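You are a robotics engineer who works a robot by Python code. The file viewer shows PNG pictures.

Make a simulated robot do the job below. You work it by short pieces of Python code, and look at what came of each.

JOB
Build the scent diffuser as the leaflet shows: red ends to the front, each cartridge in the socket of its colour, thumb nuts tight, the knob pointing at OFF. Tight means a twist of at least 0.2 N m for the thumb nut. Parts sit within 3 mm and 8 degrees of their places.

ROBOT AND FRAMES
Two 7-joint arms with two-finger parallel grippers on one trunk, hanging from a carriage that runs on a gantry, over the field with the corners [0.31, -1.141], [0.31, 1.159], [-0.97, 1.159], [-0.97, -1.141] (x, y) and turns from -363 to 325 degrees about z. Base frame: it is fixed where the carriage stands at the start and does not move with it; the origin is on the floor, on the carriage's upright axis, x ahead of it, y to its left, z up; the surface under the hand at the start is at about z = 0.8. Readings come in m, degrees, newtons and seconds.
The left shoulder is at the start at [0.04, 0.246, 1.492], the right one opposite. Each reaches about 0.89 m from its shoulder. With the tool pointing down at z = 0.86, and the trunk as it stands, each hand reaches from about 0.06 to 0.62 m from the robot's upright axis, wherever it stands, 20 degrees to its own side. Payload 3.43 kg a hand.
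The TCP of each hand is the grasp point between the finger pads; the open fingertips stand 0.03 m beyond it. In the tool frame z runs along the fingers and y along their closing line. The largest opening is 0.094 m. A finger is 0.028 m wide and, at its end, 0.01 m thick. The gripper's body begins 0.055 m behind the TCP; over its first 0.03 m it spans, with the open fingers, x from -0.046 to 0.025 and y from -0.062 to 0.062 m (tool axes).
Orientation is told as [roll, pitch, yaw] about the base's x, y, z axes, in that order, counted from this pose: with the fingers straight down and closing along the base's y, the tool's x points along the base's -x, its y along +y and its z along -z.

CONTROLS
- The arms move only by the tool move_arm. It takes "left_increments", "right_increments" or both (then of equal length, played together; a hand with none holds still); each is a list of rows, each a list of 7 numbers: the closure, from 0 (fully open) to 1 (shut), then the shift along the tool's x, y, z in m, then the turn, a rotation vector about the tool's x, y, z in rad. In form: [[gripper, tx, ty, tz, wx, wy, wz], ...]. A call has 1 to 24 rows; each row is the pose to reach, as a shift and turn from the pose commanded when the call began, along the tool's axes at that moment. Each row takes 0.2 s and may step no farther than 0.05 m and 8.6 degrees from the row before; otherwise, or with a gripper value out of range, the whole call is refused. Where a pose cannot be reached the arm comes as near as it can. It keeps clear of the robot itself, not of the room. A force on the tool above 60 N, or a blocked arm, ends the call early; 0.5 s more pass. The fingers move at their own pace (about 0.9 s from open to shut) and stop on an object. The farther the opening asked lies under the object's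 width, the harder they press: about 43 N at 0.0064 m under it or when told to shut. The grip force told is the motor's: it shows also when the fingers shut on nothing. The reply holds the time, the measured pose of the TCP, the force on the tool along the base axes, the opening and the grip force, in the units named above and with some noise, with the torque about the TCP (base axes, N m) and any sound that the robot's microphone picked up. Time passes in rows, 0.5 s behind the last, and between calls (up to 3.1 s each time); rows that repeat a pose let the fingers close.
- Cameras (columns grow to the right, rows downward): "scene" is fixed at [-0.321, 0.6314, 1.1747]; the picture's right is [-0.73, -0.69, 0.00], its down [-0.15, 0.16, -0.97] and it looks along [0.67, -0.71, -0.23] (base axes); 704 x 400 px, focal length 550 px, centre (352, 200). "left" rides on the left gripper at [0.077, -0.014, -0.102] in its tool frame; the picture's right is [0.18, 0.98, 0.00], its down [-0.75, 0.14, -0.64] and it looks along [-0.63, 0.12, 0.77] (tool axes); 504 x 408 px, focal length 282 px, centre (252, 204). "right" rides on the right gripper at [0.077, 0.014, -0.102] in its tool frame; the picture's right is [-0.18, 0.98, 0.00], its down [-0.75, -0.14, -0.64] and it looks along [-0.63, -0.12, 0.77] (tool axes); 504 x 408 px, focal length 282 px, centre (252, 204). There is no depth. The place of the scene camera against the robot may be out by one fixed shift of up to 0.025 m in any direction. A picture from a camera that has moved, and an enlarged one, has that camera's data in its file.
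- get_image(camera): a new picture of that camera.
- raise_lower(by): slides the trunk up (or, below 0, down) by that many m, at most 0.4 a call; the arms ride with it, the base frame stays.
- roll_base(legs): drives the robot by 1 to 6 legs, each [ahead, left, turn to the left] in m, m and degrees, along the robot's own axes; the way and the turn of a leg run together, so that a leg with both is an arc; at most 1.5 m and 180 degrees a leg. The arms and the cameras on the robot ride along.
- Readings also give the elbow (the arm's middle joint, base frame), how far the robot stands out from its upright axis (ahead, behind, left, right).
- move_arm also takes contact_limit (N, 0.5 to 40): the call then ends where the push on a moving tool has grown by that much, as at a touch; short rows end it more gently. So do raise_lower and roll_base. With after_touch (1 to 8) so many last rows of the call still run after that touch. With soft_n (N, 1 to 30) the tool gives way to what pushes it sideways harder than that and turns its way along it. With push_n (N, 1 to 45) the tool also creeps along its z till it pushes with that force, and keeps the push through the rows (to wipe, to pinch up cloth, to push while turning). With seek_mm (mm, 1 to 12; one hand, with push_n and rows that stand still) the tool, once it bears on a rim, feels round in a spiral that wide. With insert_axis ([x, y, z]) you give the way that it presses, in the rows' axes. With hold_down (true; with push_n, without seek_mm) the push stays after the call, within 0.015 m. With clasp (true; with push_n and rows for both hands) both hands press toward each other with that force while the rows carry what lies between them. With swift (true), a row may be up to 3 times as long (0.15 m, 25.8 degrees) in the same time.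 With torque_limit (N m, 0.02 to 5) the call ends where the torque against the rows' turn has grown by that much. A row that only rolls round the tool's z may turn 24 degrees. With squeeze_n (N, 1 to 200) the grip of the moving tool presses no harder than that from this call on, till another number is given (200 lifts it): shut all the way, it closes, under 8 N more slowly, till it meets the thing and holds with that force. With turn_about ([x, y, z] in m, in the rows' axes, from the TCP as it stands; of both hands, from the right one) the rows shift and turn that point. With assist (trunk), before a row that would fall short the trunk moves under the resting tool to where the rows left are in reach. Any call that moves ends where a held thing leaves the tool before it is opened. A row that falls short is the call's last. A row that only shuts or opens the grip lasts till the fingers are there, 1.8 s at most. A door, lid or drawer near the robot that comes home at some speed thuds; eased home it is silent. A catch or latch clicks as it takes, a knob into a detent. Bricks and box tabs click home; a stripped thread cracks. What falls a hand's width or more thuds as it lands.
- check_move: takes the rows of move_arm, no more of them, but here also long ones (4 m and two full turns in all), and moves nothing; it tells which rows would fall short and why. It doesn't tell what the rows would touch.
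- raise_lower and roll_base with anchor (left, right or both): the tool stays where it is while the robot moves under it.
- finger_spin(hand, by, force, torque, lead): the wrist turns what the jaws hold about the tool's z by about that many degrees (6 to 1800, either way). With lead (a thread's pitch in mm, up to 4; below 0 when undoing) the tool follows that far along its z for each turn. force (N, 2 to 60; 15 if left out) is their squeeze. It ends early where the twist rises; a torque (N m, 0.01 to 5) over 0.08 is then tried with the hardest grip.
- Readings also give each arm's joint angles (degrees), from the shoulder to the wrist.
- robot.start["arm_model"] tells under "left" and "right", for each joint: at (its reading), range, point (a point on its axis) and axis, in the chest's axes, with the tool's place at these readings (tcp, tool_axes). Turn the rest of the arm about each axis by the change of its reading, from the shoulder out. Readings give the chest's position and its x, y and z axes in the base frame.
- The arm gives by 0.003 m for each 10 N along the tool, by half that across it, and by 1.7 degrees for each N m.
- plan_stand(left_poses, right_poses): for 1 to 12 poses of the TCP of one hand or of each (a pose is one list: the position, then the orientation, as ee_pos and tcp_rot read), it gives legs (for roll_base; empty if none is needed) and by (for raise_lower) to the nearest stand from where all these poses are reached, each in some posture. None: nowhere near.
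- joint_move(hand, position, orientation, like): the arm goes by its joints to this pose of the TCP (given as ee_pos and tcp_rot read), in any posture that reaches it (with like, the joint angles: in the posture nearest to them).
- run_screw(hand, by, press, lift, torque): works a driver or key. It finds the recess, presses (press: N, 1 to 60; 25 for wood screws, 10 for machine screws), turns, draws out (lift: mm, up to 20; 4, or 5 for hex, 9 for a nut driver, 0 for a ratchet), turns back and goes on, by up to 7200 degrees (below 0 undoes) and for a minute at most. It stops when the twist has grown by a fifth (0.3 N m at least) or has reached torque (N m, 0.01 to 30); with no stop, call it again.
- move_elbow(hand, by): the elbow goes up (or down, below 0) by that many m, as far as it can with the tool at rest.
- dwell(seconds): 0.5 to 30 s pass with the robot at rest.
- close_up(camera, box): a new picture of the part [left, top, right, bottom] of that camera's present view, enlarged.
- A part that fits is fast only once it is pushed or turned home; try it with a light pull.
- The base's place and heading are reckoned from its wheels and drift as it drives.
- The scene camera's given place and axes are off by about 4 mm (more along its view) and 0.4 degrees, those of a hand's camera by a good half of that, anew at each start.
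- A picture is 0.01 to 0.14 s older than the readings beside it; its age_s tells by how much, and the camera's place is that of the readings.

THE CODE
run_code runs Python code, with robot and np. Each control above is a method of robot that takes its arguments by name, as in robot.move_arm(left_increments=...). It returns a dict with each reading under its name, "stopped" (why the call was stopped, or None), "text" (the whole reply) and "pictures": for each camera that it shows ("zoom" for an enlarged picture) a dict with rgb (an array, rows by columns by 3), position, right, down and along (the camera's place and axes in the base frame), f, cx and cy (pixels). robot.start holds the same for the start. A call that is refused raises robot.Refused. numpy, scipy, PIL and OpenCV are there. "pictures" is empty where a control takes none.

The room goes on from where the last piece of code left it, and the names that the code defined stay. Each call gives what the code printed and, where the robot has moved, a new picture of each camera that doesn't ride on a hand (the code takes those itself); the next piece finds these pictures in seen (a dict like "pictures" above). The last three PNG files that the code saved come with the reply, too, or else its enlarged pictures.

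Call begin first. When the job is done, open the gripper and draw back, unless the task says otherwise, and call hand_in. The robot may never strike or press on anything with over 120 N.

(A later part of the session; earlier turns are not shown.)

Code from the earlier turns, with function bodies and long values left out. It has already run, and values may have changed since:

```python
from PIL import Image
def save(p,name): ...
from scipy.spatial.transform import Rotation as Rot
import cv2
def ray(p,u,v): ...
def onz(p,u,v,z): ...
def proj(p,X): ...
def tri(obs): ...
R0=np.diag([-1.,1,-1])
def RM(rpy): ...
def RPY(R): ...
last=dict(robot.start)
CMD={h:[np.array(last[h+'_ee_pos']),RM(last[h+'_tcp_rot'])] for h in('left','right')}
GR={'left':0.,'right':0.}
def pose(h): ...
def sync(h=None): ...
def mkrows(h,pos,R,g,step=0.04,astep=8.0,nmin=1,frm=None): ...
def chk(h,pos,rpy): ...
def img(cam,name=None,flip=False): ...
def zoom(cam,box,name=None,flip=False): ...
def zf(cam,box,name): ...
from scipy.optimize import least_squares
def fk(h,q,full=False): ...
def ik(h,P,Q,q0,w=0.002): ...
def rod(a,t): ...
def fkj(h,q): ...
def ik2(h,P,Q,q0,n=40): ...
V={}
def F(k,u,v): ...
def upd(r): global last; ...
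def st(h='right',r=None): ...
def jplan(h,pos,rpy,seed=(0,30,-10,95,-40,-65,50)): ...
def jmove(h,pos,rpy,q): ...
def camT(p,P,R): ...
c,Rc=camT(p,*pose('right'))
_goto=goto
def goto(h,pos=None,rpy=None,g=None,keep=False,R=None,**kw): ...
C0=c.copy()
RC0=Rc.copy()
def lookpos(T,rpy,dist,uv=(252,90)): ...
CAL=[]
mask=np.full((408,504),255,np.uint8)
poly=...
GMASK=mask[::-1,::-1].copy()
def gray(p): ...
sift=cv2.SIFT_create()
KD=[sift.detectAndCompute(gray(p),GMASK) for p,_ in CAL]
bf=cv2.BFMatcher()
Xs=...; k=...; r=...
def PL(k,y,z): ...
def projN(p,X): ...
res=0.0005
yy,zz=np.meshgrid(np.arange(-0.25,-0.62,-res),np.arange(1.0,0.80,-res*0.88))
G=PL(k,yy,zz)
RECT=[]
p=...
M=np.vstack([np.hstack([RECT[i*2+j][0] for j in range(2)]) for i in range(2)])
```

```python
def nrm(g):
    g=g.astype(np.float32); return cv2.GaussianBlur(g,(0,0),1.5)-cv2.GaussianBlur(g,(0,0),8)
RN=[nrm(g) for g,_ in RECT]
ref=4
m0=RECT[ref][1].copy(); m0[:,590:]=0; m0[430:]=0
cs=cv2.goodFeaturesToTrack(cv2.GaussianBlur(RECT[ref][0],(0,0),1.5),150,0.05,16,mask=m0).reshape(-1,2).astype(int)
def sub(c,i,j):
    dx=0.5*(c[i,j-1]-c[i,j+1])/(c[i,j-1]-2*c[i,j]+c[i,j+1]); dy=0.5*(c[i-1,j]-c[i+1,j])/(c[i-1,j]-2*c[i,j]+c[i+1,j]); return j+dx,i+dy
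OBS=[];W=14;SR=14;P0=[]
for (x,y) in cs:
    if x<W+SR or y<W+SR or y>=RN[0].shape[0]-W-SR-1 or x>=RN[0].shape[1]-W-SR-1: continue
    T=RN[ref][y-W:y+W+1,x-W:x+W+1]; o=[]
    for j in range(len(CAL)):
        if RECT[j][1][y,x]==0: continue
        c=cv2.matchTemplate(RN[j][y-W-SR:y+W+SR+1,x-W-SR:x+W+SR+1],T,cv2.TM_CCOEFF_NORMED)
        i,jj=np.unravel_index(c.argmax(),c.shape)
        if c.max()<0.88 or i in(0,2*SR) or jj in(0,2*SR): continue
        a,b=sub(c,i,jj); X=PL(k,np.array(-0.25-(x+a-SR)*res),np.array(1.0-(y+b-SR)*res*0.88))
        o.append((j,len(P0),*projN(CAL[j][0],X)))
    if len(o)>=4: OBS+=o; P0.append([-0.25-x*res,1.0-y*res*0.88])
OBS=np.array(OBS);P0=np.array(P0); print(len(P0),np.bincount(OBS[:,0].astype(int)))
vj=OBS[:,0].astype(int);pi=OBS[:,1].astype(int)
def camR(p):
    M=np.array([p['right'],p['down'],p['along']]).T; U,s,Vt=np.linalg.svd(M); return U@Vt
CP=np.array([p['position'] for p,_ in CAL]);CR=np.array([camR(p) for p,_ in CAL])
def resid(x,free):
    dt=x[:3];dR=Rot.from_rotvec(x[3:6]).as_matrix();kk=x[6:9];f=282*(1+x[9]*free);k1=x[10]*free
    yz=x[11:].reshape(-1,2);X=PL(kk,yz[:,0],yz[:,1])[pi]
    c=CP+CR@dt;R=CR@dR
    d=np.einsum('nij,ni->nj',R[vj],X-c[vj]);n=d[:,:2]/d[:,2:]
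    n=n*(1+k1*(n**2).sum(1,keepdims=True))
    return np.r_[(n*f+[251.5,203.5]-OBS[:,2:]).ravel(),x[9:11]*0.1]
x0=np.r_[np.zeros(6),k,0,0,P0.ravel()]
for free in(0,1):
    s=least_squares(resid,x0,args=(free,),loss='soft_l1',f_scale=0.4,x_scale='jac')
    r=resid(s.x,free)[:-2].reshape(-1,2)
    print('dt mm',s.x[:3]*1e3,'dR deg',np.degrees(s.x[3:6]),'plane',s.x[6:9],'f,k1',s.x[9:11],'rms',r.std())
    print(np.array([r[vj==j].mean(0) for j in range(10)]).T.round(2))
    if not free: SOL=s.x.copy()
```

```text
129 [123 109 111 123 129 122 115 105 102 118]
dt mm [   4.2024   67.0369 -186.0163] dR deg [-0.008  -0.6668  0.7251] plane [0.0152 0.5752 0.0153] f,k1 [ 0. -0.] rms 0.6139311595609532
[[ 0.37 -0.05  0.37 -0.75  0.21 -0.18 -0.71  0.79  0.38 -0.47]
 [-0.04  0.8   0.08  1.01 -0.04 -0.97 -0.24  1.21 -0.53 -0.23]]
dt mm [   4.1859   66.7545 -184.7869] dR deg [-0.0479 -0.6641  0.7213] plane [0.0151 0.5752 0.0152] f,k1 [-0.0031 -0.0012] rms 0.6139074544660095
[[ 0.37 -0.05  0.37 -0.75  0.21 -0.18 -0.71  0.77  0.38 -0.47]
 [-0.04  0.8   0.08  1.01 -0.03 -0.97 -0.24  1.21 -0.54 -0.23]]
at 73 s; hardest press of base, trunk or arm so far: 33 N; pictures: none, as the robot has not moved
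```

```python
for P,rp in (([0.42,-0.33,1.03],[0,-22,0]),([0.42,-0.50,1.03],[0,-22,0]),([0.36,-0.42,1.10],[0,-22,0]),([0.47,-0.42,0.985],[0,-22,0]),([0.40,-0.50,1.06],[0,-15,45]),([0.40,-0.33,1.06],[0,-15,-45])):
    goto('right',P,rp)
    upd(robot.dwell(seconds=0.5))
    p=img('right'); CAL.append((p,pose('right')))
def buildobs():
    global RECT,RN,OBS,P0,vj,pi,CP,CR
    RECT=[]
    for p,_ in CAL:
        uv=projN(p,G).astype(np.float32)
        RECT.append((cv2.remap(gray(p),uv[...,0],uv[...,1],cv2.INTER_CUBIC),cv2.erode(cv2.remap(GMASK,uv[...,0],uv[...,1],cv2.INTER_NEAREST),np.ones((31,31),np.uint8),borderValue=0)))
    RN=[nrm(g) for g,_ in RECT]; OBS=[];P0=[]
    for (x,y) in cs:
        if x<W+SR or y<W+SR or y>=RN[0].shape[0]-W-SR-1 or x>=RN[0].shape[1]-W-SR-1: continue
        T=RN[ref][y-W:y+W+1,x-W:x+W+1]; o=[]
        for j in range(len(CAL)):
            if RECT[j][1][y,x]==0: continue
            c=cv2.matchTemplate(RN[j][y-W-SR:y+W+SR+1,x-W-SR:x+W+SR+1],T,cv2.TM_CCOEFF_NORMED)
            i,jj=np.unravel_index(c.argmax(),c.shape)
            if c.max()<0.88 or i in(0,2*SR) or jj in(0,2*SR): continue
            a,b=sub(c,i,jj); X=PL(k,np.array(-0.25-(x+a-SR)*res),np.array(1.0-(y+b-SR)*res*0.88))
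            o.append((j,len(P0),*projN(CAL[j][0],X)))
        if len(o)>=4: OBS+=o; P0.append([-0.25-x*res,1.0-y*res*0.88])
    OBS=np.array(OBS);P0=np.array(P0); print(len(P0),np.bincount(OBS[:,0].astype(int)))
    vj=OBS[:,0].astype(int);pi=OBS[:,1].astype(int)
    CP=np.array([p['position'] for p,_ in CAL]);CR=np.array([camR(p) for p,_ in CAL])
buildobs()
x0=np.r_[np.zeros(6),k,0,0,P0.ravel()]
for free in(0,1):
    s=least_squares(resid,x0,args=(free,),loss='soft_l1',f_scale=0.4,x_scale='jac')
    r=resid(s.x,free)[:-2].reshape(-1,2)
    print('dt mm',s.x[:3]*1e3,'dR deg',np.degrees(s.x[3:6]),'plane',s.x[6:9],'f,k1',s.x[9:11],'rms',r.std())
    print(np.array([r[vj==j].mean(0) for j in range(len(CAL))]).T.round(2))
    if not free: SOL=s.x.copy()
for p,(P,R) in CAL:
    c,Rc=camT(p,P,R); print(c*1000,np.degrees(Rot.from_matrix(RC0.T@Rc).as_rotvec()))
```

```text
r t 74.2 pos [0.4193, -0.3294, 1.0284] rot [0.3, -22.0, -0.4] F [-0.6, -0.2, -0.3] T [0.06, 0.02, 0.01] w 0.0942 gf 0.0 q [-13, 7, -4, 111, -15, -74, 22] cz 1.5291
r t 76.2 pos [0.4197, -0.502, 1.0303] rot [-0.2, -22.0, 0.1] F [0.6, -0.4, 0.4] T [-0.04, 0.01, -0.01] w 0.0942 gf 0.1 q [-2, -6, 39, 103, -48, -76, 9] cz 1.5287
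r t 80.0 pos [0.3614, -0.4186, 1.1022] rot [-0.3, -22.1, -0.1] F [-0.7, 0.0, -0.4] T [0.03, -0.03, 0.01] w 0.0942 gf 0.1 q [-7, 56, -13, 126, -69, -50, 110] cz 1.5283
r t 81.8 pos [0.4697, -0.4219, 0.9841] rot [0.3, -21.7, 0.4] F [-0.4, 0.3, -0.2] T [0.01, 0.0, 0.02] w 0.0942 gf 0.1 q [7, 41, -26, 92, -44, -48, 76] cz 1.5284
r t 83.9 pos [0.4005, -0.4993, 1.0609] rot [0.0, -15.5, 45.1] F [-0.4, 1.1, 0.8] T [0.0, -0.06, -0.02] w 0.0942 gf 0.1 q [6, 64, -23, 100, -65, -20, 54] cz 1.5284
   >> right hand out of reach, approached as far as the arm can: row 11 (row 11: joint 5, 7 at its end (1 is at the shoulder); short by 0.01 m and 5.0 degrees)
  !! stopped/off: e=0.0244 ea=12.7
r t 86.9 pos [0.4005, -0.3544, 1.0589] rot [-0.1, -15.2, -32.3] F [0.1, 0.9, 0.6] T [0.0, 0.04, 0.0] w 0.0942 gf 0.1 q [38, 46, -63, 108, -84, -52, 172] cz 1.5303
133 [123 110 112 125 133 123 116 105 102 119  94  94 125 101 111 114]
dt mm [-0.5795 -1.9545  2.4192] dR deg [ 0.0467  0.3087 -0.0618] plane [-0.0047  0.5777  0.0257] f,k1 [0. 0.] rms 0.6981079430080644
[[ 0.78  0.26  0.79 -0.55 -0.25 -0.44 -0.43  0.67  0.44 -0.85  1.38  0.2  -0.13 -0.27 -0.47  0.24]
 [-1.09  0.06  0.35  1.45  0.03 -1.09 -0.5   0.75 -1.55  0.13  0.31 -0.08  0.36  0.34 -0.75  0.02]]
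dt mm [-0.5817 -1.9459  2.3686] dR deg [ 0.044   0.3099 -0.0659] plane [-0.0045  0.5777  0.0258] f,k1 [-0.0005  0.0017] rms 0.6982903019284581
[[ 0.78  0.26  0.79 -0.55 -0.25 -0.43 -0.43  0.67  0.44 -0.84  1.39  0.21 -0.13 -0.27 -0.46  0.23]
 [-1.09  0.05  0.35  1.45  0.03 -1.09 -0.49  0.76 -1.55  0.13  0.31 -0.09  0.37  0.34 -0.75  0.02]]
[  74.654    15.9279 -103.4184] [ 0.2164 -0.1456 -0.0118]
[  76.6331   15.1112 -102.5585] [ 0.0101 -0.0727  0.0846]
[  77.4736   14.0058 -102.8085] [ 0.2135 -0.1753  0.0965]
[  78.1132   15.7116 -100.2855] [ 0.2113 -0.0153  0.0041]
[  77.8348   15.1726 -101.0962] [ 0.1247 -0.0175  0.1993]
[  76.3724   15.4971 -103.0801] [ 0.0958 -0.0371  0.1407]
[  77.6035   15.6253 -102.204 ] [ 0.0448 -0.1859  0.0938]
[ 77.9757  15.1284 -99.6035] [ 0.1368 -0.0919 -0.0256]
[  77.5209   14.4943 -103.3158] [-0.0115 -0.1026  0.2235]
[  76.0885   15.8569 -102.0962] [ 0.2166 -0.1312  0.1267]
[  76.7904   13.3412 -102.3337] [ 0.1771 -0.1582 -0.0711]
[  76.3605   15.0467 -101.2253] [ 0.214  -0.0807 -0.0569]
[  77.712    15.2638 -102.4466] [ 0.1082 -0.0358  0.0531]
[  76.7423   15.0886 -101.0653] [-0.0191 -0.0722  0.0306]
[  75.2524   15.1388 -101.1142] [ 0.0459 -0.078   0.0998]
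[  79.0926   15.3687 -102.7108] [ 0.2415 -0.2042  0.1357]
at 87 s; hardest press of base, trunk or arm so far: 33 N; pictures: scene
```

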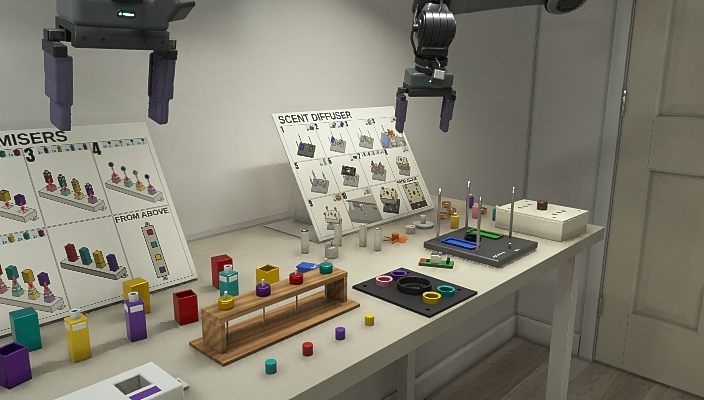

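```python
from scipy.sparse import lil_matrix
NV=len(CAL)
TP=np.array([P for _,(P,R) in CAL]);TR=np.array([R for _,(P,R) in CAL])
def resid2(x,mode):
    if mode=='cam': c=CP+CR@x[:3];R=CR@Rot.from_rotvec(x[3:6]).as_matrix()
    elif mode=='tcp': c=TP+TR@(C0+RC0@x[:3]);R=TR@RC0n@Rot.from_rotvec(x[3:6]).as_matrix()
    else:
        c=(CP+CR@x[:3]+TP+TR@(Cm+RCm@x[:3]))/2
        R=np.array([Rot.from_matrix([a,b@RCm]).mean().as_matrix() for a,b in zip(CR,TR)])@Rot.from_rotvec(x[3:6]).as_matrix()
    kk=x[6:9];yz=x[11:].reshape(-1,2);X=PL(kk,yz[:,0],yz[:,1])[pi]
    d=np.einsum('nij,ni->nj',R[vj],X-c[vj]);n=d[:,:2]/d[:,2:]
    return np.r_[(n*282+[251.5,203.5]-OBS[:,2:]).ravel(),x[9:11]]
U,_,Vt=np.linalg.svd(RC0);RC0n=U@Vt
Cm=np.mean([R.T@(c-P) for P,R,c in zip(TP,TR,CP)],0);RCm=Rot.from_matrix([R.T@c for R,c in zip(TR,CR)]).mean().as_matrix()
print(Cm,RCm.T)
for mode in('tcp','both'):
    s=least_squares(resid2,SOL,args=(mode,),loss='soft_l1',f_scale=0.4,x_scale='jac',max_nfev=15)
    r=resid2(s.x,mode)[:-2].reshape(-1,2)
    print(mode,'dt mm',s.x[:3]*1e3,'dR deg',np.degrees(s.x[3:6]),'plane',s.x[6:9],'rms',r.std())
    print(np.array([r[vj==j].mean(0) for j in range(len(CAL))]).T.round(2))
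yz=SOL[11:].reshape(-1,2);X=PL(SOL[6:9],yz[:,0],yz[:,1])
K=np.array([[282,0,251.5],[0,282,203.5],[0,0,1.]])
for j in range(NV):
    m=vj==j
    ok,rv,tv=cv2.solvePnP(X[pi[m]],OBS[m,2:].copy(),K,None,cv2.Rodrigues(CR[j].T)[0],(-CR[j].T@CP[j]).reshape(3,1),True)
    R=cv2.Rodrigues(rv)[0].T;c=-R@tv.ravel()
    e=cv2.projectPoints(X[pi[m]],rv,tv,K,None)[0].reshape(-1,2)-OBS[m,2:]
    print(j,round(e.std(),2),'vs cam',(CR[j].T@(c-CP[j])*1e3).round(1),np.degrees(Rot.from_matrix(CR[j].T@R).as_rotvec()).round(2),'vs tcp',(CR[j].T@(c-TP[j]-TR[j]@Cm)*1e3).round(1),np.degrees(Rot.from_matrix((TR[j]@RCm).T@R).as_rotvec()).round(2))
```

```text
[ 0.077   0.0151 -0.102 ] [[-0.1841  0.9829 -0.0003]
 [-0.7535 -0.1414 -0.6421]
 [-0.6311 -0.118   0.7666]]
tcp dt mm [-0.4018 -2.5682  1.4349] dR deg [ 0.1746  0.2692 -0.2451] plane [-0.0043  0.5774  0.0254] rms 0.6927068168976933
[[ 1.52  0.63 -0.11  0.41  0.04  0.18 -0.65  0.48 -0.27 -0.17 -0.94 -0.25  0.08 -0.53  0.14 -0.47]
 [ 1.29  0.95 -0.73 -1.17 -0.95  0.13 -0.11 -0.45 -0.01  0.37  0.44  0.11  0.21  1.03 -0.04 -1.24]]
both dt mm [-0.6549 -1.7331  2.8331] dR deg [ 0.1249  0.2837 -0.2343] plane [-0.0062  0.5787  0.0239] rms 0.4395103771917368
[[ 1.13  0.42  0.29 -0.11 -0.14 -0.16 -0.56  0.57  0.07 -0.54  0.09  0.15  0.07 -0.47 -0.17 -0.04]
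 [ 0.11  0.51 -0.18  0.15 -0.45 -0.47 -0.29  0.16 -0.77  0.26  0.45  0.09  0.42  0.67 -0.24 -0.43]]
0 0.12 vs cam [-0.  -2.2  2.6] [ 0.2   0.33 -0.02] vs tcp [1.2 0.4 2.8] [ 0.29  0.29 -0.1 ]
1 0.09 vs cam [-0.7 -2.5  2.7] [-0.04  0.38 -0.07] vs tcp [-0.6 -1.8  2.5] [-0.16  0.41 -0.05]
2 0.1 vs cam [ 0.4 -2.8  2.5] [-0.19  0.28 -0.19] vs tcp [-0.8 -2.5  1.7] [-0.1   0.21 -0.17]
3 0.13 vs cam [-1.2 -1.1  2.8] [-0.03  0.34 -0.1 ] vs tcp [-0.8 -3.1  3.4] [ 0.06  0.42 -0.17]
4 0.1 vs cam [-0.7 -1.4  1.9] [ 0.13  0.28 -0.09] vs tcp [-0.8 -2.5  2. ] [0.13 0.37 0.03]
5 0.11 vs cam [-0.8 -2.4  1.9] [ 0.14  0.3  -0.16] vs tcp [-0.3 -1.2  1.4] [ 0.11  0.36 -0.08]
6 0.09 vs cam [-0.8 -1.3  2.4] [ 0.26  0.28 -0.13] vs tcp [-0.4 -1.7  1.8] [ 0.18  0.19 -0.11]
7 0.08 vs cam [ 0.8 -0.1  1.3] [ 0.22  0.18 -0.16] vs tcp [ 0.6 -2.3  2.5] [ 0.23  0.19 -0.25]
8 0.08 vs cam [ 0.1 -2.1  2.1] [ 0.29  0.27 -0.13] vs tcp [-0.6 -1.5  0.8] [0.15 0.27 0.02]
9 0.1 vs cam [-1. -2.  3.] [ 0.04  0.29 -0.2 ] vs tcp [-0.1 -1.3  3.4] [ 0.13  0.26 -0.15]
10 0.09 vs cam [ 0.7 -1.2  1.9] [0.09 0.34 0.04] vs tcp [-1.  -0.5  2. ] [ 0.14  0.29 -0.1 ]
11 0.11 vs cam [-0.5 -2.4  2.5] [0.01 0.32 0.02] vs tcp [-0.5 -2.4  3.5] [ 0.09  0.34 -0.11]
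12 0.12 vs cam [-1.1 -0.8  2.3] [ 0.13  0.35 -0.05] vs tcp [-1.  -1.1  1.4] [ 0.11  0.41 -0.07]
13 0.1 vs cam [-0.7 -1.6  2.4] [ 0.06  0.27 -0.01] vs tcp [-0.7 -2.   3.2] [-0.08  0.3  -0.05]
14 0.08 vs cam [-1.  -3.5  0.8] [-0.08  0.32 -0.18] vs tcp [-0.7 -2.8  2.6] [-0.16  0.34 -0.15]
15 0.08 vs cam [ 0.  -1.   3.6] [ 0.21  0.3  -0.22] vs tcp [-0.1 -2.1  1.7] [ 0.32  0.2  -0.15]
at 87 s; hardest press of base, trunk or arm so far: 33 N; pictures: none, as the robot has not moved
```

```python
DT=np.array([-0.5,-1.8,2.3])*1e-3; DR=Rot.from_rotvec(np.radians([0.11,0.30,-0.11])).as_matrix()
CT=Cm+RCm@DT; RT=RCm@DR
print(CT,RT.T)
def fix(p,h='right'):
    P,R=pose(h); Rr=camR(p)
    # tool pose from both readings
    R2=Rr@RCm.T; P2=np.array(p['position'])-R2@Cm
    Rt=Rot.from_matrix([R,R2]).mean().as_matrix()
    c=(np.array(p['position'])+P+R@Cm)/2; Pt=c-Rt@Cm
    q=dict(p); q['tool']=(Pt,Rt); q['cx']=p['cx']-0.5; q['cy']=p['cy']-0.5
    return setpose(q,Pt,Rt)
def setpose(q,Pt,Rt):
    q=dict(q); M=Rt@RT; q['position']=Pt+Rt@CT; q['right'],q['down'],q['along']=M.T; q['tool']=(Pt,Rt); return q
def shot(name=None):
    return fix(img('right',name,True))
def zshot(X,half=40,name=None,flip=True):
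    P,R=pose('right'); q=setpose(dict(f=282,cx=252,cy=204),P,R); u,v=proj(q,X)
    hv=half*408/504
    u=np.clip(u,half,504-half);v=np.clip(v,hv,408-hv)
    return fix(zoom('right',[u-half,v-hv,u+half,v+hv],name,flip))
def elbow_down(h='right',zmax=None):
    e=last[h+'_elbow'][2]; 
    P,R=pose(h); ch=np.array(last['chest position'])
    q,er,m=ik2(h,P-ch,R,(0,30,-10,95,-40,-65,last[h+'_joint angles'][6]-40))
    z=fk(h,q,True)[2][3][2]+ch[2]
    if e-z>0.05:
        upd(robot.move_elbow(hand=h,by=float(z+0.01-e))); st(h)
goto('right',[0.42,-0.40,1.04],[0,-15,0]); elbow_down()
goto('right',[0.30,-0.40,1.03],[0,0,0]); V['b1']=shot('a.png')
goto('right',[0.24,-0.40,1.03],[0,0,0]); V['b2']=shot('b.png')
```

```text
[ 0.077   0.0146 -0.099 ] [[-0.1794  0.9838 -0.0031]
 [-0.7551 -0.1397 -0.6406]
 [-0.6306 -0.1126  0.7679]]
r t 88.8 pos [0.4203, -0.4002, 1.0384] rot [0.0, -14.9, 0.2] F [0.2, 0.7, -0.4] T [0.0, -0.02, -0.02] w 0.0942 gf 0.0 q [36, 58, -66, 106, -58, -39, 118] cz 1.5303
r t 90.1 pos [0.3003, -0.3992, 1.03] rot [0.0, -0.1, -0.3] F [-0.8, 0.4, 0.0] T [0.01, -0.03, 0.02] w 0.0942 gf 0.0 q [33, 62, -69, 116, -70, -34, 132] cz 1.5276
r t 91.0 pos [0.2391, -0.3988, 1.0318] rot [0.0, -0.2, -0.4] F [-0.2, 0.0, 0.0] T [-0.01, -0.01, 0.06] w 0.0942 gf 0.1 q [27, 68, -71, 124, -65, -39, 134] cz 1.5276
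at 91 s; hardest press of base, trunk or arm so far: 33 N; pictures: scene, a.png, b.png
```

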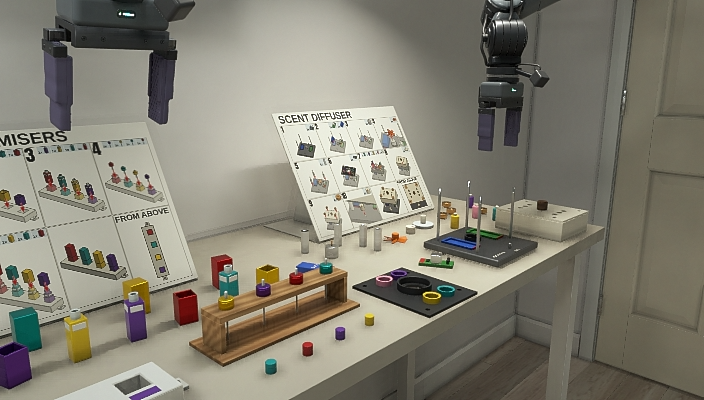

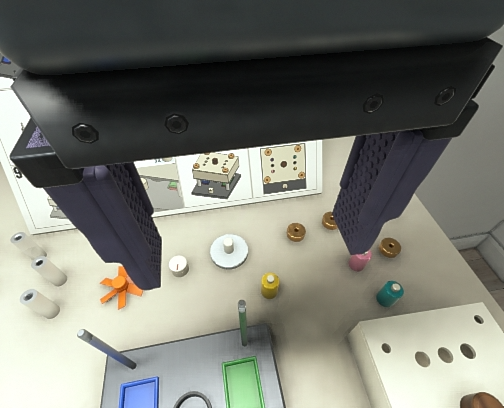

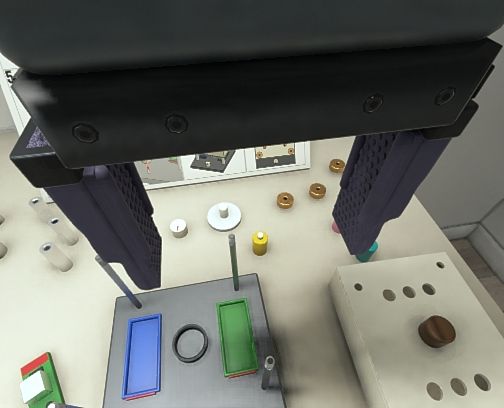

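```python
goto('right',[0.18,-0.38,1.03],[0,0,0]); V['b3']=shot('a.png')
def big(p,box,name,s=3,grid=20):
    # flipped crop with pixel ticks
    im=np.ascontiguousarray(p['rgb'][::-1,::-1]); l,t,r,b=box
    c=cv2.resize(im[t:b,l:r],None,fx=s,fy=s,interpolation=cv2.INTER_CUBIC)
    for x in range((l//grid+1)*grid,r,grid):
        X=int((x-l+.5)*s); cv2.line(c,(X,0),(X,8),(255,0,0),1); cv2.putText(c,str(x),(X-12,20),0,0.4,(255,0,0),1)
    for y in range((t//grid+1)*grid,b,grid):
        Y=int((y-t+.5)*s); cv2.line(c,(0,Y),(8,Y),(255,0,0),1); cv2.putText(c,str(y),(10,Y+4),0,0.4,(255,0,0),1)
    Image.fromarray(c).save(name)
print('RR post top',tri([F('b1',242,303),F('b2',232,236)]))
print('RL post top',tri([F('b1',83,334),F('b2',100,259)]))
print('base RR corner',tri([F('b1',268,323),F('b2',256,274)]))
print('knob top',tri([F('b1',177,263),F('b2',178,225)]))
print('leaflet corner',tri([F('b1',322,195),F('b2',310,169)]))
```

```text
r t 91.9 pos [0.1808, -0.3794, 1.0312] rot [0.3, 0.2, 0.1] F [-1.2, 0.2, -0.5] T [0.0, -0.02, -0.02] w 0.0942 gf 0.1 q [22, 70, -74, 131, -60, -46, 134] cz 1.5276
RR post top (array([ 0.2989, -0.3913,  0.9252]), [array([-0.7,  0.1]), array([ 0.6, -0.1])])
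RL post top (array([ 0.2989, -0.2804,  0.9227]), [array([-1.,  0.]), array([0.8, 0.1])])
base RR corner (array([ 0.3153, -0.418 ,  0.8094]), [array([ 0.6, -0.2]), array([-0.6,  0.1])])
knob top (array([ 0.4031, -0.3248,  0.8166]), [array([-0.8,  0. ]), array([0.7, 0. ])])
leaflet corner (array([ 0.4826, -0.5411,  0.8093]), [array([-0.5,  0.2]), array([ 0.4, -0.2])])
at 92 s; hardest press of base, trunk or arm so far: 33 N; pictures: scene, a.png
```

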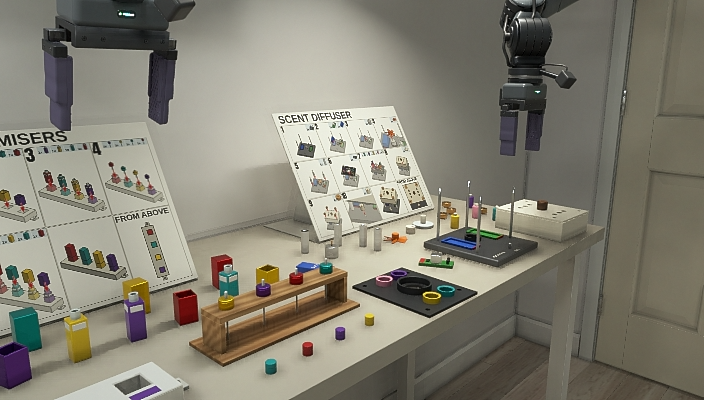

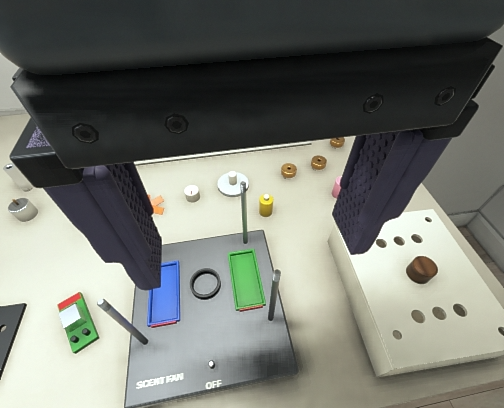

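```python
def ortho(p,z,xr,yr,res=0.0005,m=None):
    xs=np.arange(xr[1],xr[0],-res); ys=np.arange(yr[1],yr[0],-res)
    Y,X=np.meshgrid(ys,xs); uv=projN(p,np.stack([X,Y,np.full_like(X,z)],-1)).astype(np.float32)
    o=cv2.remap(np.asarray(p['rgb']),uv[...,0],uv[...,1],cv2.INTER_CUBIC)
    if m is not None: return o,cv2.remap(m,uv[...,0],uv[...,1],cv2.INTER_NEAREST),X,Y
    return o
def ticks(o,xr,yr,res,step,lines=False):
    o=np.ascontiguousarray(o)
    for x in np.arange(np.ceil(xr[0]/step)*step,xr[1],step):
        r=int(round((xr[1]-x)/res)); cv2.line(o,(0,r),(o.shape[1] if lines else 8,r),(255,0,0),1); cv2.putText(o,'%.3f'%x,(10,r+4),0,0.4,(255,0,0),1)
    for y in np.arange(np.ceil(yr[0]/step)*step,yr[1],step):
        c=int(round((yr[1]-y)/res)); cv2.line(o,(c,0),(c,o.shape[0] if lines else 8),(255,0,0),1); cv2.putText(o,'%.3f'%y,(c-22,20),0,0.4,(255,0,0),1)
    return o
xr=(0.10,0.52);yr=(-0.70,0.12);res=0.0006
best=None
for kx in('s1','s2','s3','s4','s5','s6','b1','b2','b3'):
    o,m,X,Y=ortho(V[kx],0.805,xr,yr,res,GMASK); c=V[kx]['position']
    d=np.hypot(X-c[0],Y-c[1])+(m==0)*10
    if best is None: best=d;O=o.copy()
    else:
        s=d<best;O[s]=o[s];best=np.minimum(best,d)
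O[best>5]=0
Image.fromarray(ticks(O,xr,yr,res,0.05)).save('a.png')
```

```text
at 92 s; hardest press of base, trunk or arm so far: 33 N; pictures: a.png
```

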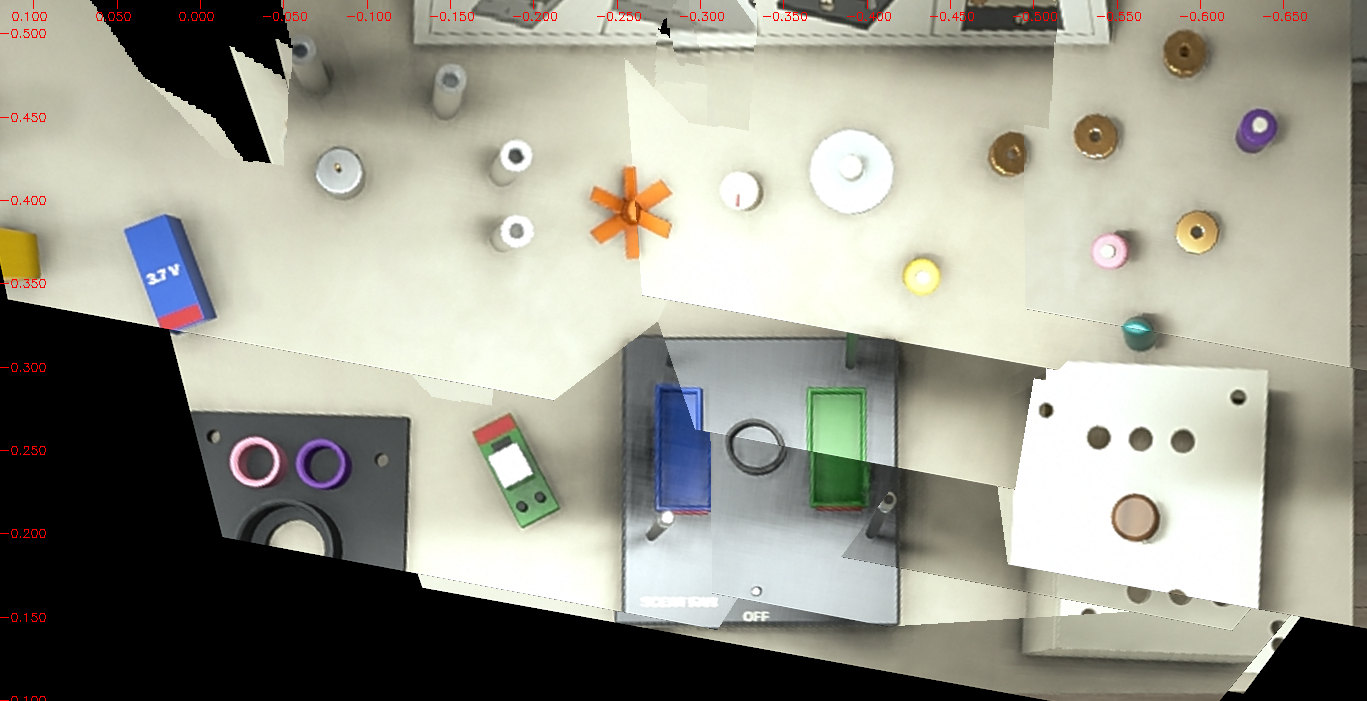

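```python
goto('right',[0.19,-0.345,0.99],[0,0,0]); upd(robot.dwell(seconds=0.5))
V['z1']=zshot([0.25,-0.335,0.815],90,'a.png'); V['z1f']=shot()
V['z1k']=zshot([0.166,-0.335,0.815],40,'b.png')
goto('right',[0.235,-0.345,0.99],[0,8,0]); upd(robot.dwell(seconds=0.5))
V['z2']=zshot([0.25,-0.335,0.815],110,'c.png'); V['z2f']=shot()
```

```text
r t 92.8 pos [0.1907, -0.3461, 0.9877] rot [-0.1, -0.1, 0.2] F [0.3, 0.7, -0.5] T [0.04, 0.01, -0.02] w 0.0942 gf 0.0 q [22, 60, -77, 122, -59, -50, 134] cz 1.5276
r t 94.2 pos [0.2357, -0.3464, 0.9907] rot [0.1, 8.1, 0.3] F [-0.2, -0.3, 0.0] T [0.02, 0.02, 0.0] w 0.0942 gf 0.1 q [30, 54, -73, 114, -75, -37, 140] cz 1.5276
at 95 s; hardest press of base, trunk or arm so far: 33 N; pictures: scene, a.png, b.png, c.png
```

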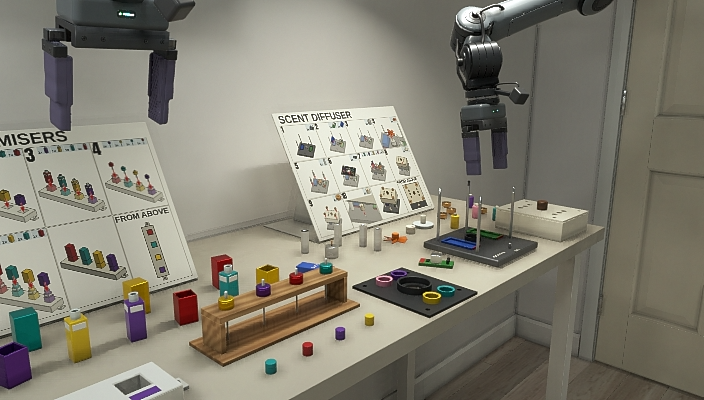

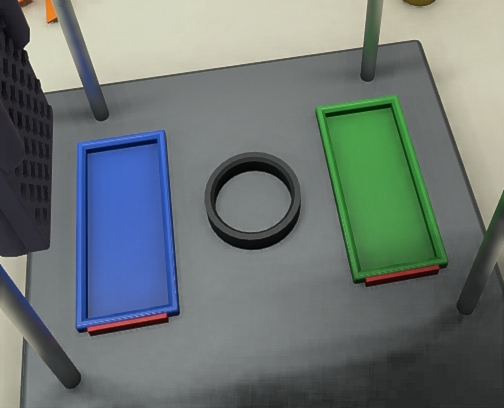

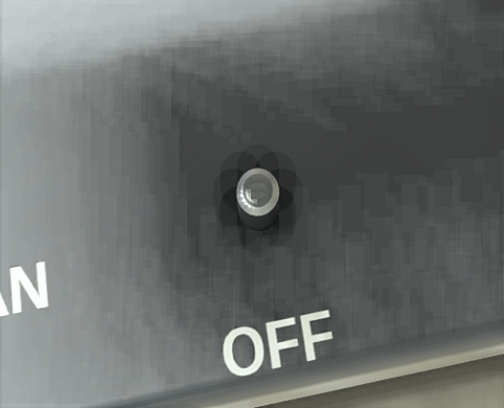

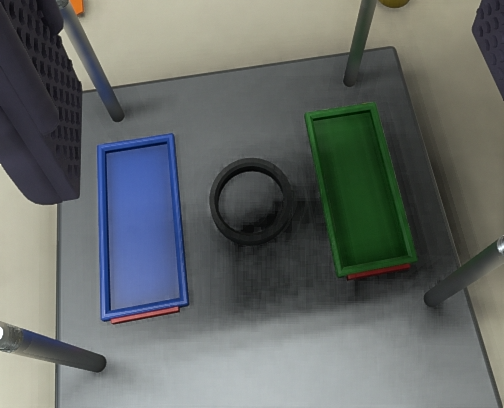

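```python
from scipy.ndimage import map_coordinates, gaussian_filter
def circ(x,y,z,r,a0=0,a1=360,n=60):
    a=np.radians(np.linspace(a0,a1,n,endpoint=(a1-a0)<360)); N=np.c_[np.cos(a),np.sin(a),0*a]
    return np.array([x,y,z])+r*N, N
def rect(x,y,z,yaw,L,Wd,sides='fblr',n=14,e=0.85):
    c,s=np.cos(np.radians(yaw)),np.sin(np.radians(yaw)); ex=np.array([c,s,0]);ey=np.array([-s,c,0]);o=np.array([x,y,z]);t=np.linspace(-e,e,n)[:,None]
    P=[];N=[]
    for k_ in sides:
        nn,tt,d,l={'b':(ex,ey,L,Wd),'f':(-ex,ey,L,Wd),'l':(ey,ex,Wd,L),'r':(-ey,ex,Wd,L)}[k_]
        P.append(o+nn*d/2+tt*t*l/2);N.append(np.tile(nn,(n,1)))
    return np.vstack(P),np.vstack(N)
def cat(*a): return np.vstack([x[0] for x in a]),np.vstack([x[1] for x in a])
def imnorm(p,P,N):
    uv=projN(p,P); T=np.cross(N,[0,0,1.]) if 'up' not in p else np.cross(N,p['up']); t=projN(p,P+T*1e-4)-uv; t/=np.linalg.norm(t,axis=1,keepdims=True)
    n=np.c_[t[:,1],-t[:,0]]; s=np.sign(((projN(p,P+N*1e-4)-uv)*n).sum(1)); return uv,n*s[:,None]
def efit(views,model,x0,free,ranges=(1.5,1.0,0.6),pol=0,thr=4,verbose=True):
    # model(x,i)->(P,N); ranges in mm; pol +1: brighter outside
    x=np.array(x0,float); free=list(free)
    ims=[gaussian_filter(np.asarray(p['rgb']).astype(np.float32),(0.8,0.8,0)) for p in views]
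    for rg in ranges:
        data=[]
        for i,(p,im) in enumerate(zip(views,ims)):
            P,N=model(x,i); uv,n=imnorm(p,P,N)
            sc=p['f']/np.mean((P-p['position'])@p['along'])*1e-3; R_=max(2,rg*sc); s=np.arange(-R_-0.5,R_+0.51,0.25)
            S_=uv[:,None]+n[:,None]*s[None,:,None]
            pr=np.stack([map_coordinates(im[...,c],[S_[...,1],S_[...,0]],order=1,mode='nearest') for c in range(3)],-1)
            g=(pr[:,4:]-pr[:,:-4]); sm=s[2:-2]
            m=np.linalg.norm(g,axis=2)/1.73 if pol==0 else pol*g.mean(2)
            j=m.argmax(1); mx=m.max(1)
            ok=(mx>thr)&(j>0)&(j<len(sm)-1)&(uv[:,0]>3)&(uv[:,1]>3)&(uv[:,0]<im.shape[1]-4)&(uv[:,1]<im.shape[0]-4)
            w=np.clip(m-0.6*mx[:,None],0,None)*(np.abs(np.arange(len(sm))[None]-j[:,None])<=6); off=(w*sm).sum(1)/(w.sum(1)+1e-9)
            data.append((uv+n*off[:,None],n,ok,sc))
        def f(y):
            xx=x.copy();xx[free]=y
            return np.concatenate([(((projN(p,model(xx,i)[0])-d[0])*d[1]).sum(1)/d[3])[d[2]] for i,(p,d) in enumerate(zip(views,data))])
        s_=least_squares(f,x[free],loss='cauchy',f_scale=0.15,x_scale='jac'); x[free]=s_.x
    r=f(x[free])
    if verbose: print('fit',np.round(x,4),'n',len(r),'mad mm %.2f'%np.median(np.abs(r)),'inl %.2f'%np.mean(np.abs(r)<0.3))
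    return x
def over(p,curves,name=None,s=2,flip=True,crop=None):
    im=cv2.resize(np.asarray(p['rgb']),None,fx=s,fy=s,interpolation=cv2.INTER_CUBIC)
    for P in curves:
        P=P[0] if isinstance(P,tuple) else np.atleast_2d(P)
        for u,v in (projN(p,P)+0.5)*s-0.5:
            if abs(u)<5000 and abs(v)<5000: cv2.circle(im,(int(round(u)),int(round(v))),1,(255,0,255),-1)
    if flip: im=im[::-1,::-1]
    if name: Image.fromarray(np.ascontiguousarray(im)).save(name)
    return im
for nm,a,b in (('blue BL',(78,144),(98,144)),('blue BR',(165,130),(174,134)),('blue FL',(77,329),(100,319)),('blue FR',(179,314),(188,305)),('green BL',(316,108),(304,113)),('green BR',(397,96),(375,102)),('green FL',(355,280),(337,276)),('green FR',(447,264),(416,261)),('ring',(252,197),(250,199)),('baseBR',(418,41),(394,47))):
    print(nm,tri([F('z1',*a),F('z2',*b)]))
```

```text
blue BL (array([ 0.2873, -0.2706,  0.8155]), [array([ 0.5, -0. ]), array([-0.4,  0. ])])
blue BR (array([ 0.2843, -0.3054,  0.8207]), [array([ 0.3, -0. ]), array([-0.2,  0. ])])
blue FL (array([ 0.2138, -0.2709,  0.8181]), [array([ 1.8, -0.2]), array([-1.5,  0.3])])
blue FR (array([ 0.2131, -0.3049,  0.8171]), [array([ 0.8, -0.1]), array([-0.7,  0.1])])
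green BL (array([ 0.2859, -0.3658,  0.8175]), [array([ 0.5, -0.1]), array([-0.5,  0.1])])
green BR (array([ 0.286 , -0.3998,  0.8171]), [array([-0.1,  0. ]), array([ 0.1, -0. ])])
green FL (array([ 0.2133, -0.3657,  0.8191]), [array([ 0.8, -0.1]), array([-0.7,  0.1])])
green FR (array([ 0.2136, -0.3992,  0.818 ]), [array([ 0., -0.]), array([-0.,  0.])])
ring (array([ 0.2495, -0.3351,  0.8213]), [array([ 0.3, -0.1]), array([-0.3,  0. ])])
baseBR (array([ 0.3154, -0.4175,  0.8127]), [array([-0.5,  0.1]), array([ 0.5, -0.1])])
at 95 s; hardest press of base, trunk or arm so far: 33 N; pictures: none, as the robot has not moved
```

```python
goto('right',[0.33,-0.28,1.05],[0,0,0])
r=upd(robot.raise_lower(by=-0.045)); sync(); st()
goto('right',[0.345,0.012,0.95],[0,0,20]); print(last['right_elbow'])
V['t']=shot('a.png')
```

```text
r t 96.0 pos [0.3295, -0.2818, 1.0485] rot [-0.3, 0.4, -0.3] F [-0.1, 0.5, -1.0] T [0.0, -0.01, -0.02] w 0.0942 gf 0.1 q [58, 42, -93, 112, -76, -31, 157] cz 1.5289
r t 97.1 pos [0.3303, -0.2816, 1.003] rot [-0.4, 0.4, -0.3] F [0.6, 0.1, 0.0] T [0.01, -0.02, -0.05] w 0.0942 gf 0.0 q [59, 42, -94, 112, -75, -30, 157] cz 1.4838
r t 99.2 pos [0.3438, 0.0128, 0.9534] rot [0.0, -0.3, 20.1] F [-0.7, -0.4, 0.2] T [0.02, 0.01, -0.03] w 0.0942 gf 0.0 q [58, -9, -101, 67, -72, -27, 145] cz 1.4835
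[0.3162, -0.2584, 1.3052]
at 99 s; hardest press of base, trunk or arm so far: 33 N; pictures: scene, a.png
```

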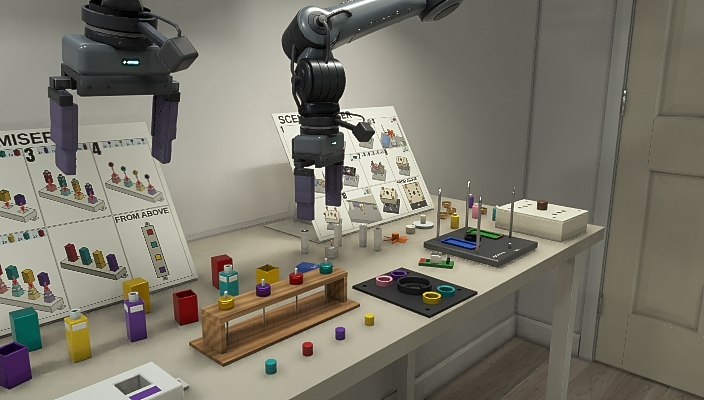

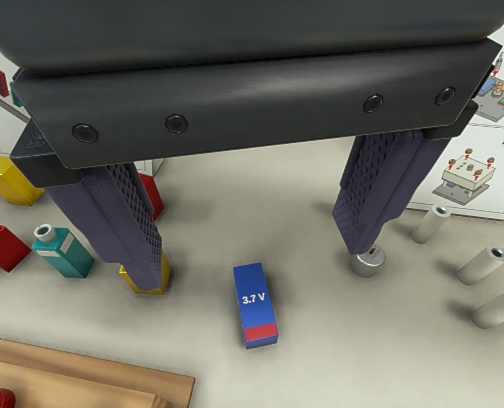

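```python
def rel(h,d=(0,0,0),dyaw=0,**kw):
    R=Rot.from_euler('z',dyaw,degrees=True).as_matrix()@CMD[h][1]
    return goto(h,CMD[h][0]+np.array(d,float),R=R,keep=True,**kw)
V['bt1']=zshot([0.355,0.018,0.815],65,'a.png')
goto('right',[0.32,0.003,0.90],[0,0,20])
V['bt2']=zshot([0.355,0.018,0.815],75,'b.png')
```

```text
r t 100.1 pos [0.321, 0.0028, 0.8981] rot [0.0, -0.3, 20.1] F [-0.5, 0.4, -0.2] T [-0.01, 0.02, 0.01] w 0.0942 gf 0.0 q [54, -10, -107, 63, -64, -28, 141] cz 1.4839
at 100 s; hardest press of base, trunk or arm so far: 33 N; pictures: scene, a.png, b.png
```

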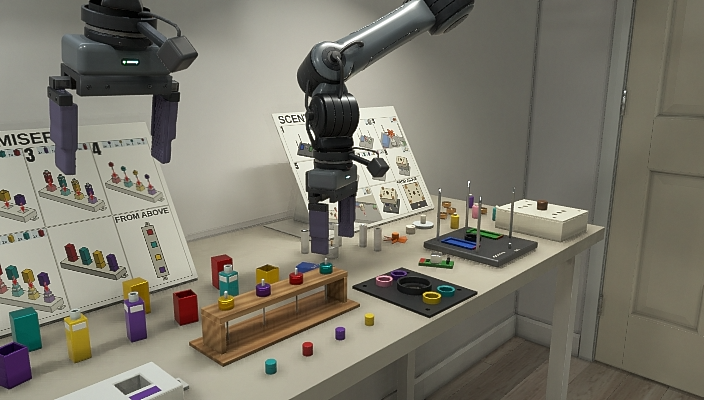

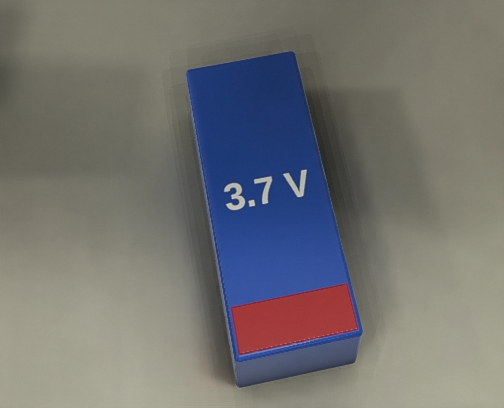

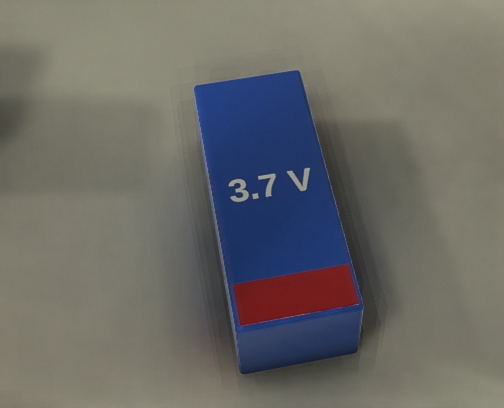

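```python
for z in(0.82,0.822,0.824):
  print(z)
  for kx,pts in(('bt1',[(187,70),(294,52),(364,333),(232,362)]),('bt2',[(194,86),(300,70),(364,309),(235,333)])):
    C=np.array([onz(*F(kx,*q),z) for q in pts]); print(' ',C.mean(0),'W',np.linalg.norm(C[0]-C[1]).round(4),np.linalg.norm(C[2]-C[3]).round(4),'L',np.linalg.norm(C[0]-C[3]).round(4),'yaw',np.degrees(np.arctan2(*((C[0]+C[1]-C[2]-C[3])[[1,0]]))).round(1))
print(onz(*F('bt2',240,375),0.8),onz(*F('bt2',358,352),0.8),onz(*F('bt2',235,333),0.822),onz(*F('bt2',364,309),0.822))
```

```text
0.82
  [0.3551 0.014  0.82  ] W 0.0256 0.0269 L 0.0644 yaw 20.6
  [0.3568 0.0141 0.82  ] W 0.0261 0.0263 L 0.0644 yaw 20.7
0.822
  [0.3543 0.0139 0.822 ] W 0.0254 0.0267 L 0.0638 yaw 20.6
  [0.3555 0.0138 0.822 ] W 0.0258 0.026 L 0.0637 yaw 20.7
0.824
  [0.3535 0.0138 0.824 ] W 0.0252 0.0264 L 0.0633 yaw 20.6
  [0.3542 0.0135 0.824 ] W 0.0255 0.0257 L 0.063 yaw 20.7
[0.3217 0.0148 0.8   ] [ 0.3311 -0.0095  0.8   ] [0.3211 0.0147 0.822 ] [ 0.3304 -0.0096  0.822 ]
at 100 s; hardest press of base, trunk or arm so far: 33 N; pictures: none, as the robot has not moved
```

```python
def gw(w): return float(np.clip(1-w/0.094,0,1))
def grip(h,g,n=1,**kw):
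    GR[h]=g
    r=upd(robot.move_arm(**{h+'_increments':[[g,0,0,0,0,0,0]]*n},**kw)); st(h); return r
def u2(a): return np.array([np.cos(np.radians(a)),np.sin(np.radians(a)),0])
c=np.array([0.356,0.014,0])-0.0105*u2(20.7)
goto('right',[c[0],c[1],0.868],[0,0,20.7],g=gw(0.048),hold=2)
goto('right',[c[0],c[1],0.840],[0,0,20.7],step=0.01,contact_limit=8)
V['t']=shot('a.png')
```

```text
r t 101.0 pos [0.345, 0.0088, 0.8672] rot [0.3, 0.4, 20.6] F [0.0, 0.3, 0.4] T [-0.02, 0.01, 0.04] w 0.0479 gf 0.0 q [51, -14, -108, 48, -59, -22, 132] cz 1.4839
r t 102.5 pos [0.3473, 0.0109, 0.8406] rot [-0.2, 0.2, 20.7] F [-0.7, -0.9, -0.1] T [0.0, -0.03, 0.0] w 0.0479 gf 0.0 q [48, -18, -110, 38, -55, -20, 126] cz 1.4838
at 102 s; hardest press of base, trunk or arm so far: 33 N; pictures: scene, a.png
```

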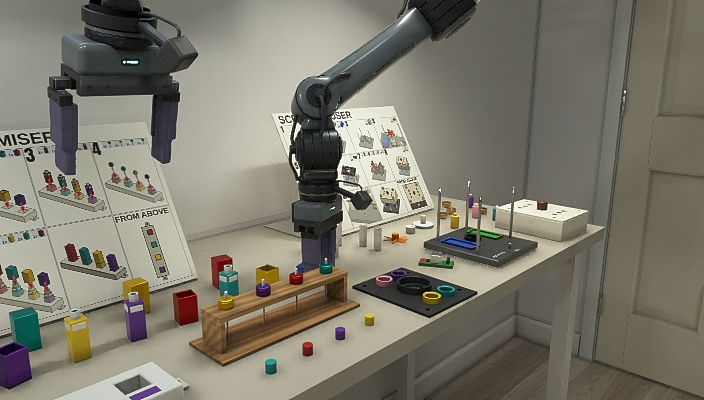

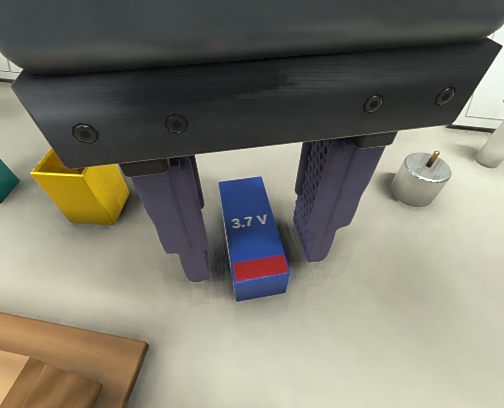

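```python
grip('right',1.0,squeeze_n=20)
rel('right',[0,0,0.03],step=0.015)
def tshot(Xt,half=50,name=None):
    # zoom on a point given in the tool frame; returned camera is in a "hand frame" (TCP at origin, axes = base axes for yaw 0, tool down)
    q=setpose(dict(f=282,cx=252,cy=204),np.zeros(3),R0); u,v=proj(q,Xt); hv=half*408/504
    u=np.clip(u,half,504-half);v=np.clip(v,hv,408-hv)
    p=fix(zoom('right',[u-half,v-hv,u+half,v+hv],name,True))
    return p,setpose(p,np.zeros(3),R0)
_,V['h']=tshot([0.005,0,-0.022],85,'a.png')
```

```text
r t 104.3 pos [0.3472, 0.011, 0.8407] rot [-0.1, 0.0, 20.6] F [-0.6, -0.1, 0.0] T [0.03, 0.01, 0.0] w 0.025 gf 16.7 q [48, -18, -110, 38, -55, -20, 127] cz 1.4838
r t 105.2 pos [0.346, 0.0115, 0.8696] rot [-0.1, -0.1, 20.5] F [-0.1, -0.2, -1.0] T [0.01, -0.01, 0.0] w 0.0253 gf 20.5 q [51, -14, -107, 48, -60, -24, 131] cz 1.4838
at 105 s; hardest press of base, trunk or arm so far: 33 N; pictures: scene, a.png
```

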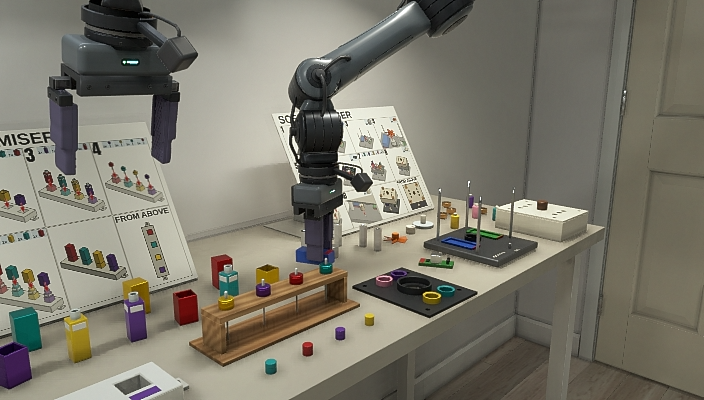

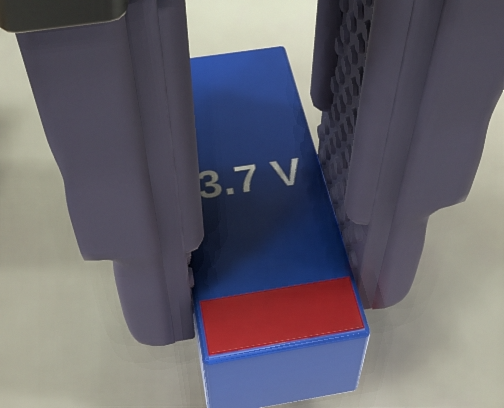

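```python
for z in(-0.018,-0.020):
    print([onz(*F('h',*q),z) for q in((203,362),(369,333),(285,46))])
print(onz(*F('h',359,390),-0.0405))
rel('right',[0,0,0.11])
chk('right',[0.24,-0.288,0.985],[0,0,0])
```

```text
[array([-0.0242,  0.0126, -0.018 ]), array([-0.0242, -0.0128, -0.018 ]), array([ 0.0384, -0.0129, -0.018 ])]
[array([-0.0233,  0.0126, -0.02  ]), array([-0.0233, -0.0132, -0.02  ]), array([ 0.0404, -0.0133, -0.02  ])]
[-0.024  -0.0135 -0.0405]
r t 106.2 pos [0.3481, 0.0114, 0.9796] rot [-0.1, -0.1, 20.5] F [-0.6, 0.7, -0.6] T [0.0, 0.03, -0.01] w 0.0253 gf 20.7 q [61, -9, -100, 70, -75, -25, 148] cz 1.4833
every row is in reach
at 106 s; hardest press of base, trunk or arm so far: 33 N; pictures: scene
```

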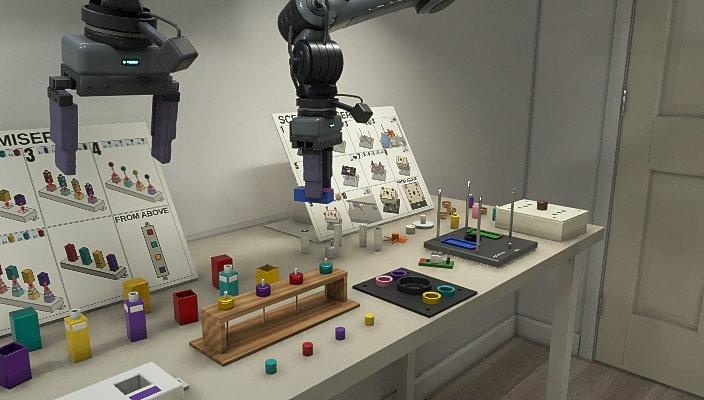

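```python
goto('right',[0.2415,-0.2876,0.988],[0,0,0])
goto('right',[0.2415,-0.2876,0.93],[0,0,0],step=0.015)
V['t']=shot('a.png')
zoom('scene',[400,110,560,275],'b.png');
```

```text
!! stopped/off: e=0.0043 ea=0.4
r t 108.2 pos [0.2408, -0.2852, 0.9915] rot [-0.2, -0.1, 0.3] F [0.1, 0.1, -0.3] T [-0.01, 0.01, 0.0] w 0.0253 gf 20.9 q [58, 45, -106, 124, -68, -40, 164] cz 1.4859
  !! stopped/off: e=0.0044 ea=0.3
r t 109.7 pos [0.2427, -0.29, 0.9265] rot [-0.2, -0.1, -0.2] F [0.1, 0.2, -1.0] T [-0.03, 0.01, -0.04] w 0.0253 gf 20.9 q [52, 44, -108, 113, -56, -42, 151] cz 1.4859
at 110 s; hardest press of base, trunk or arm so far: 33 N; pictures: scene, a.png, b.png
```

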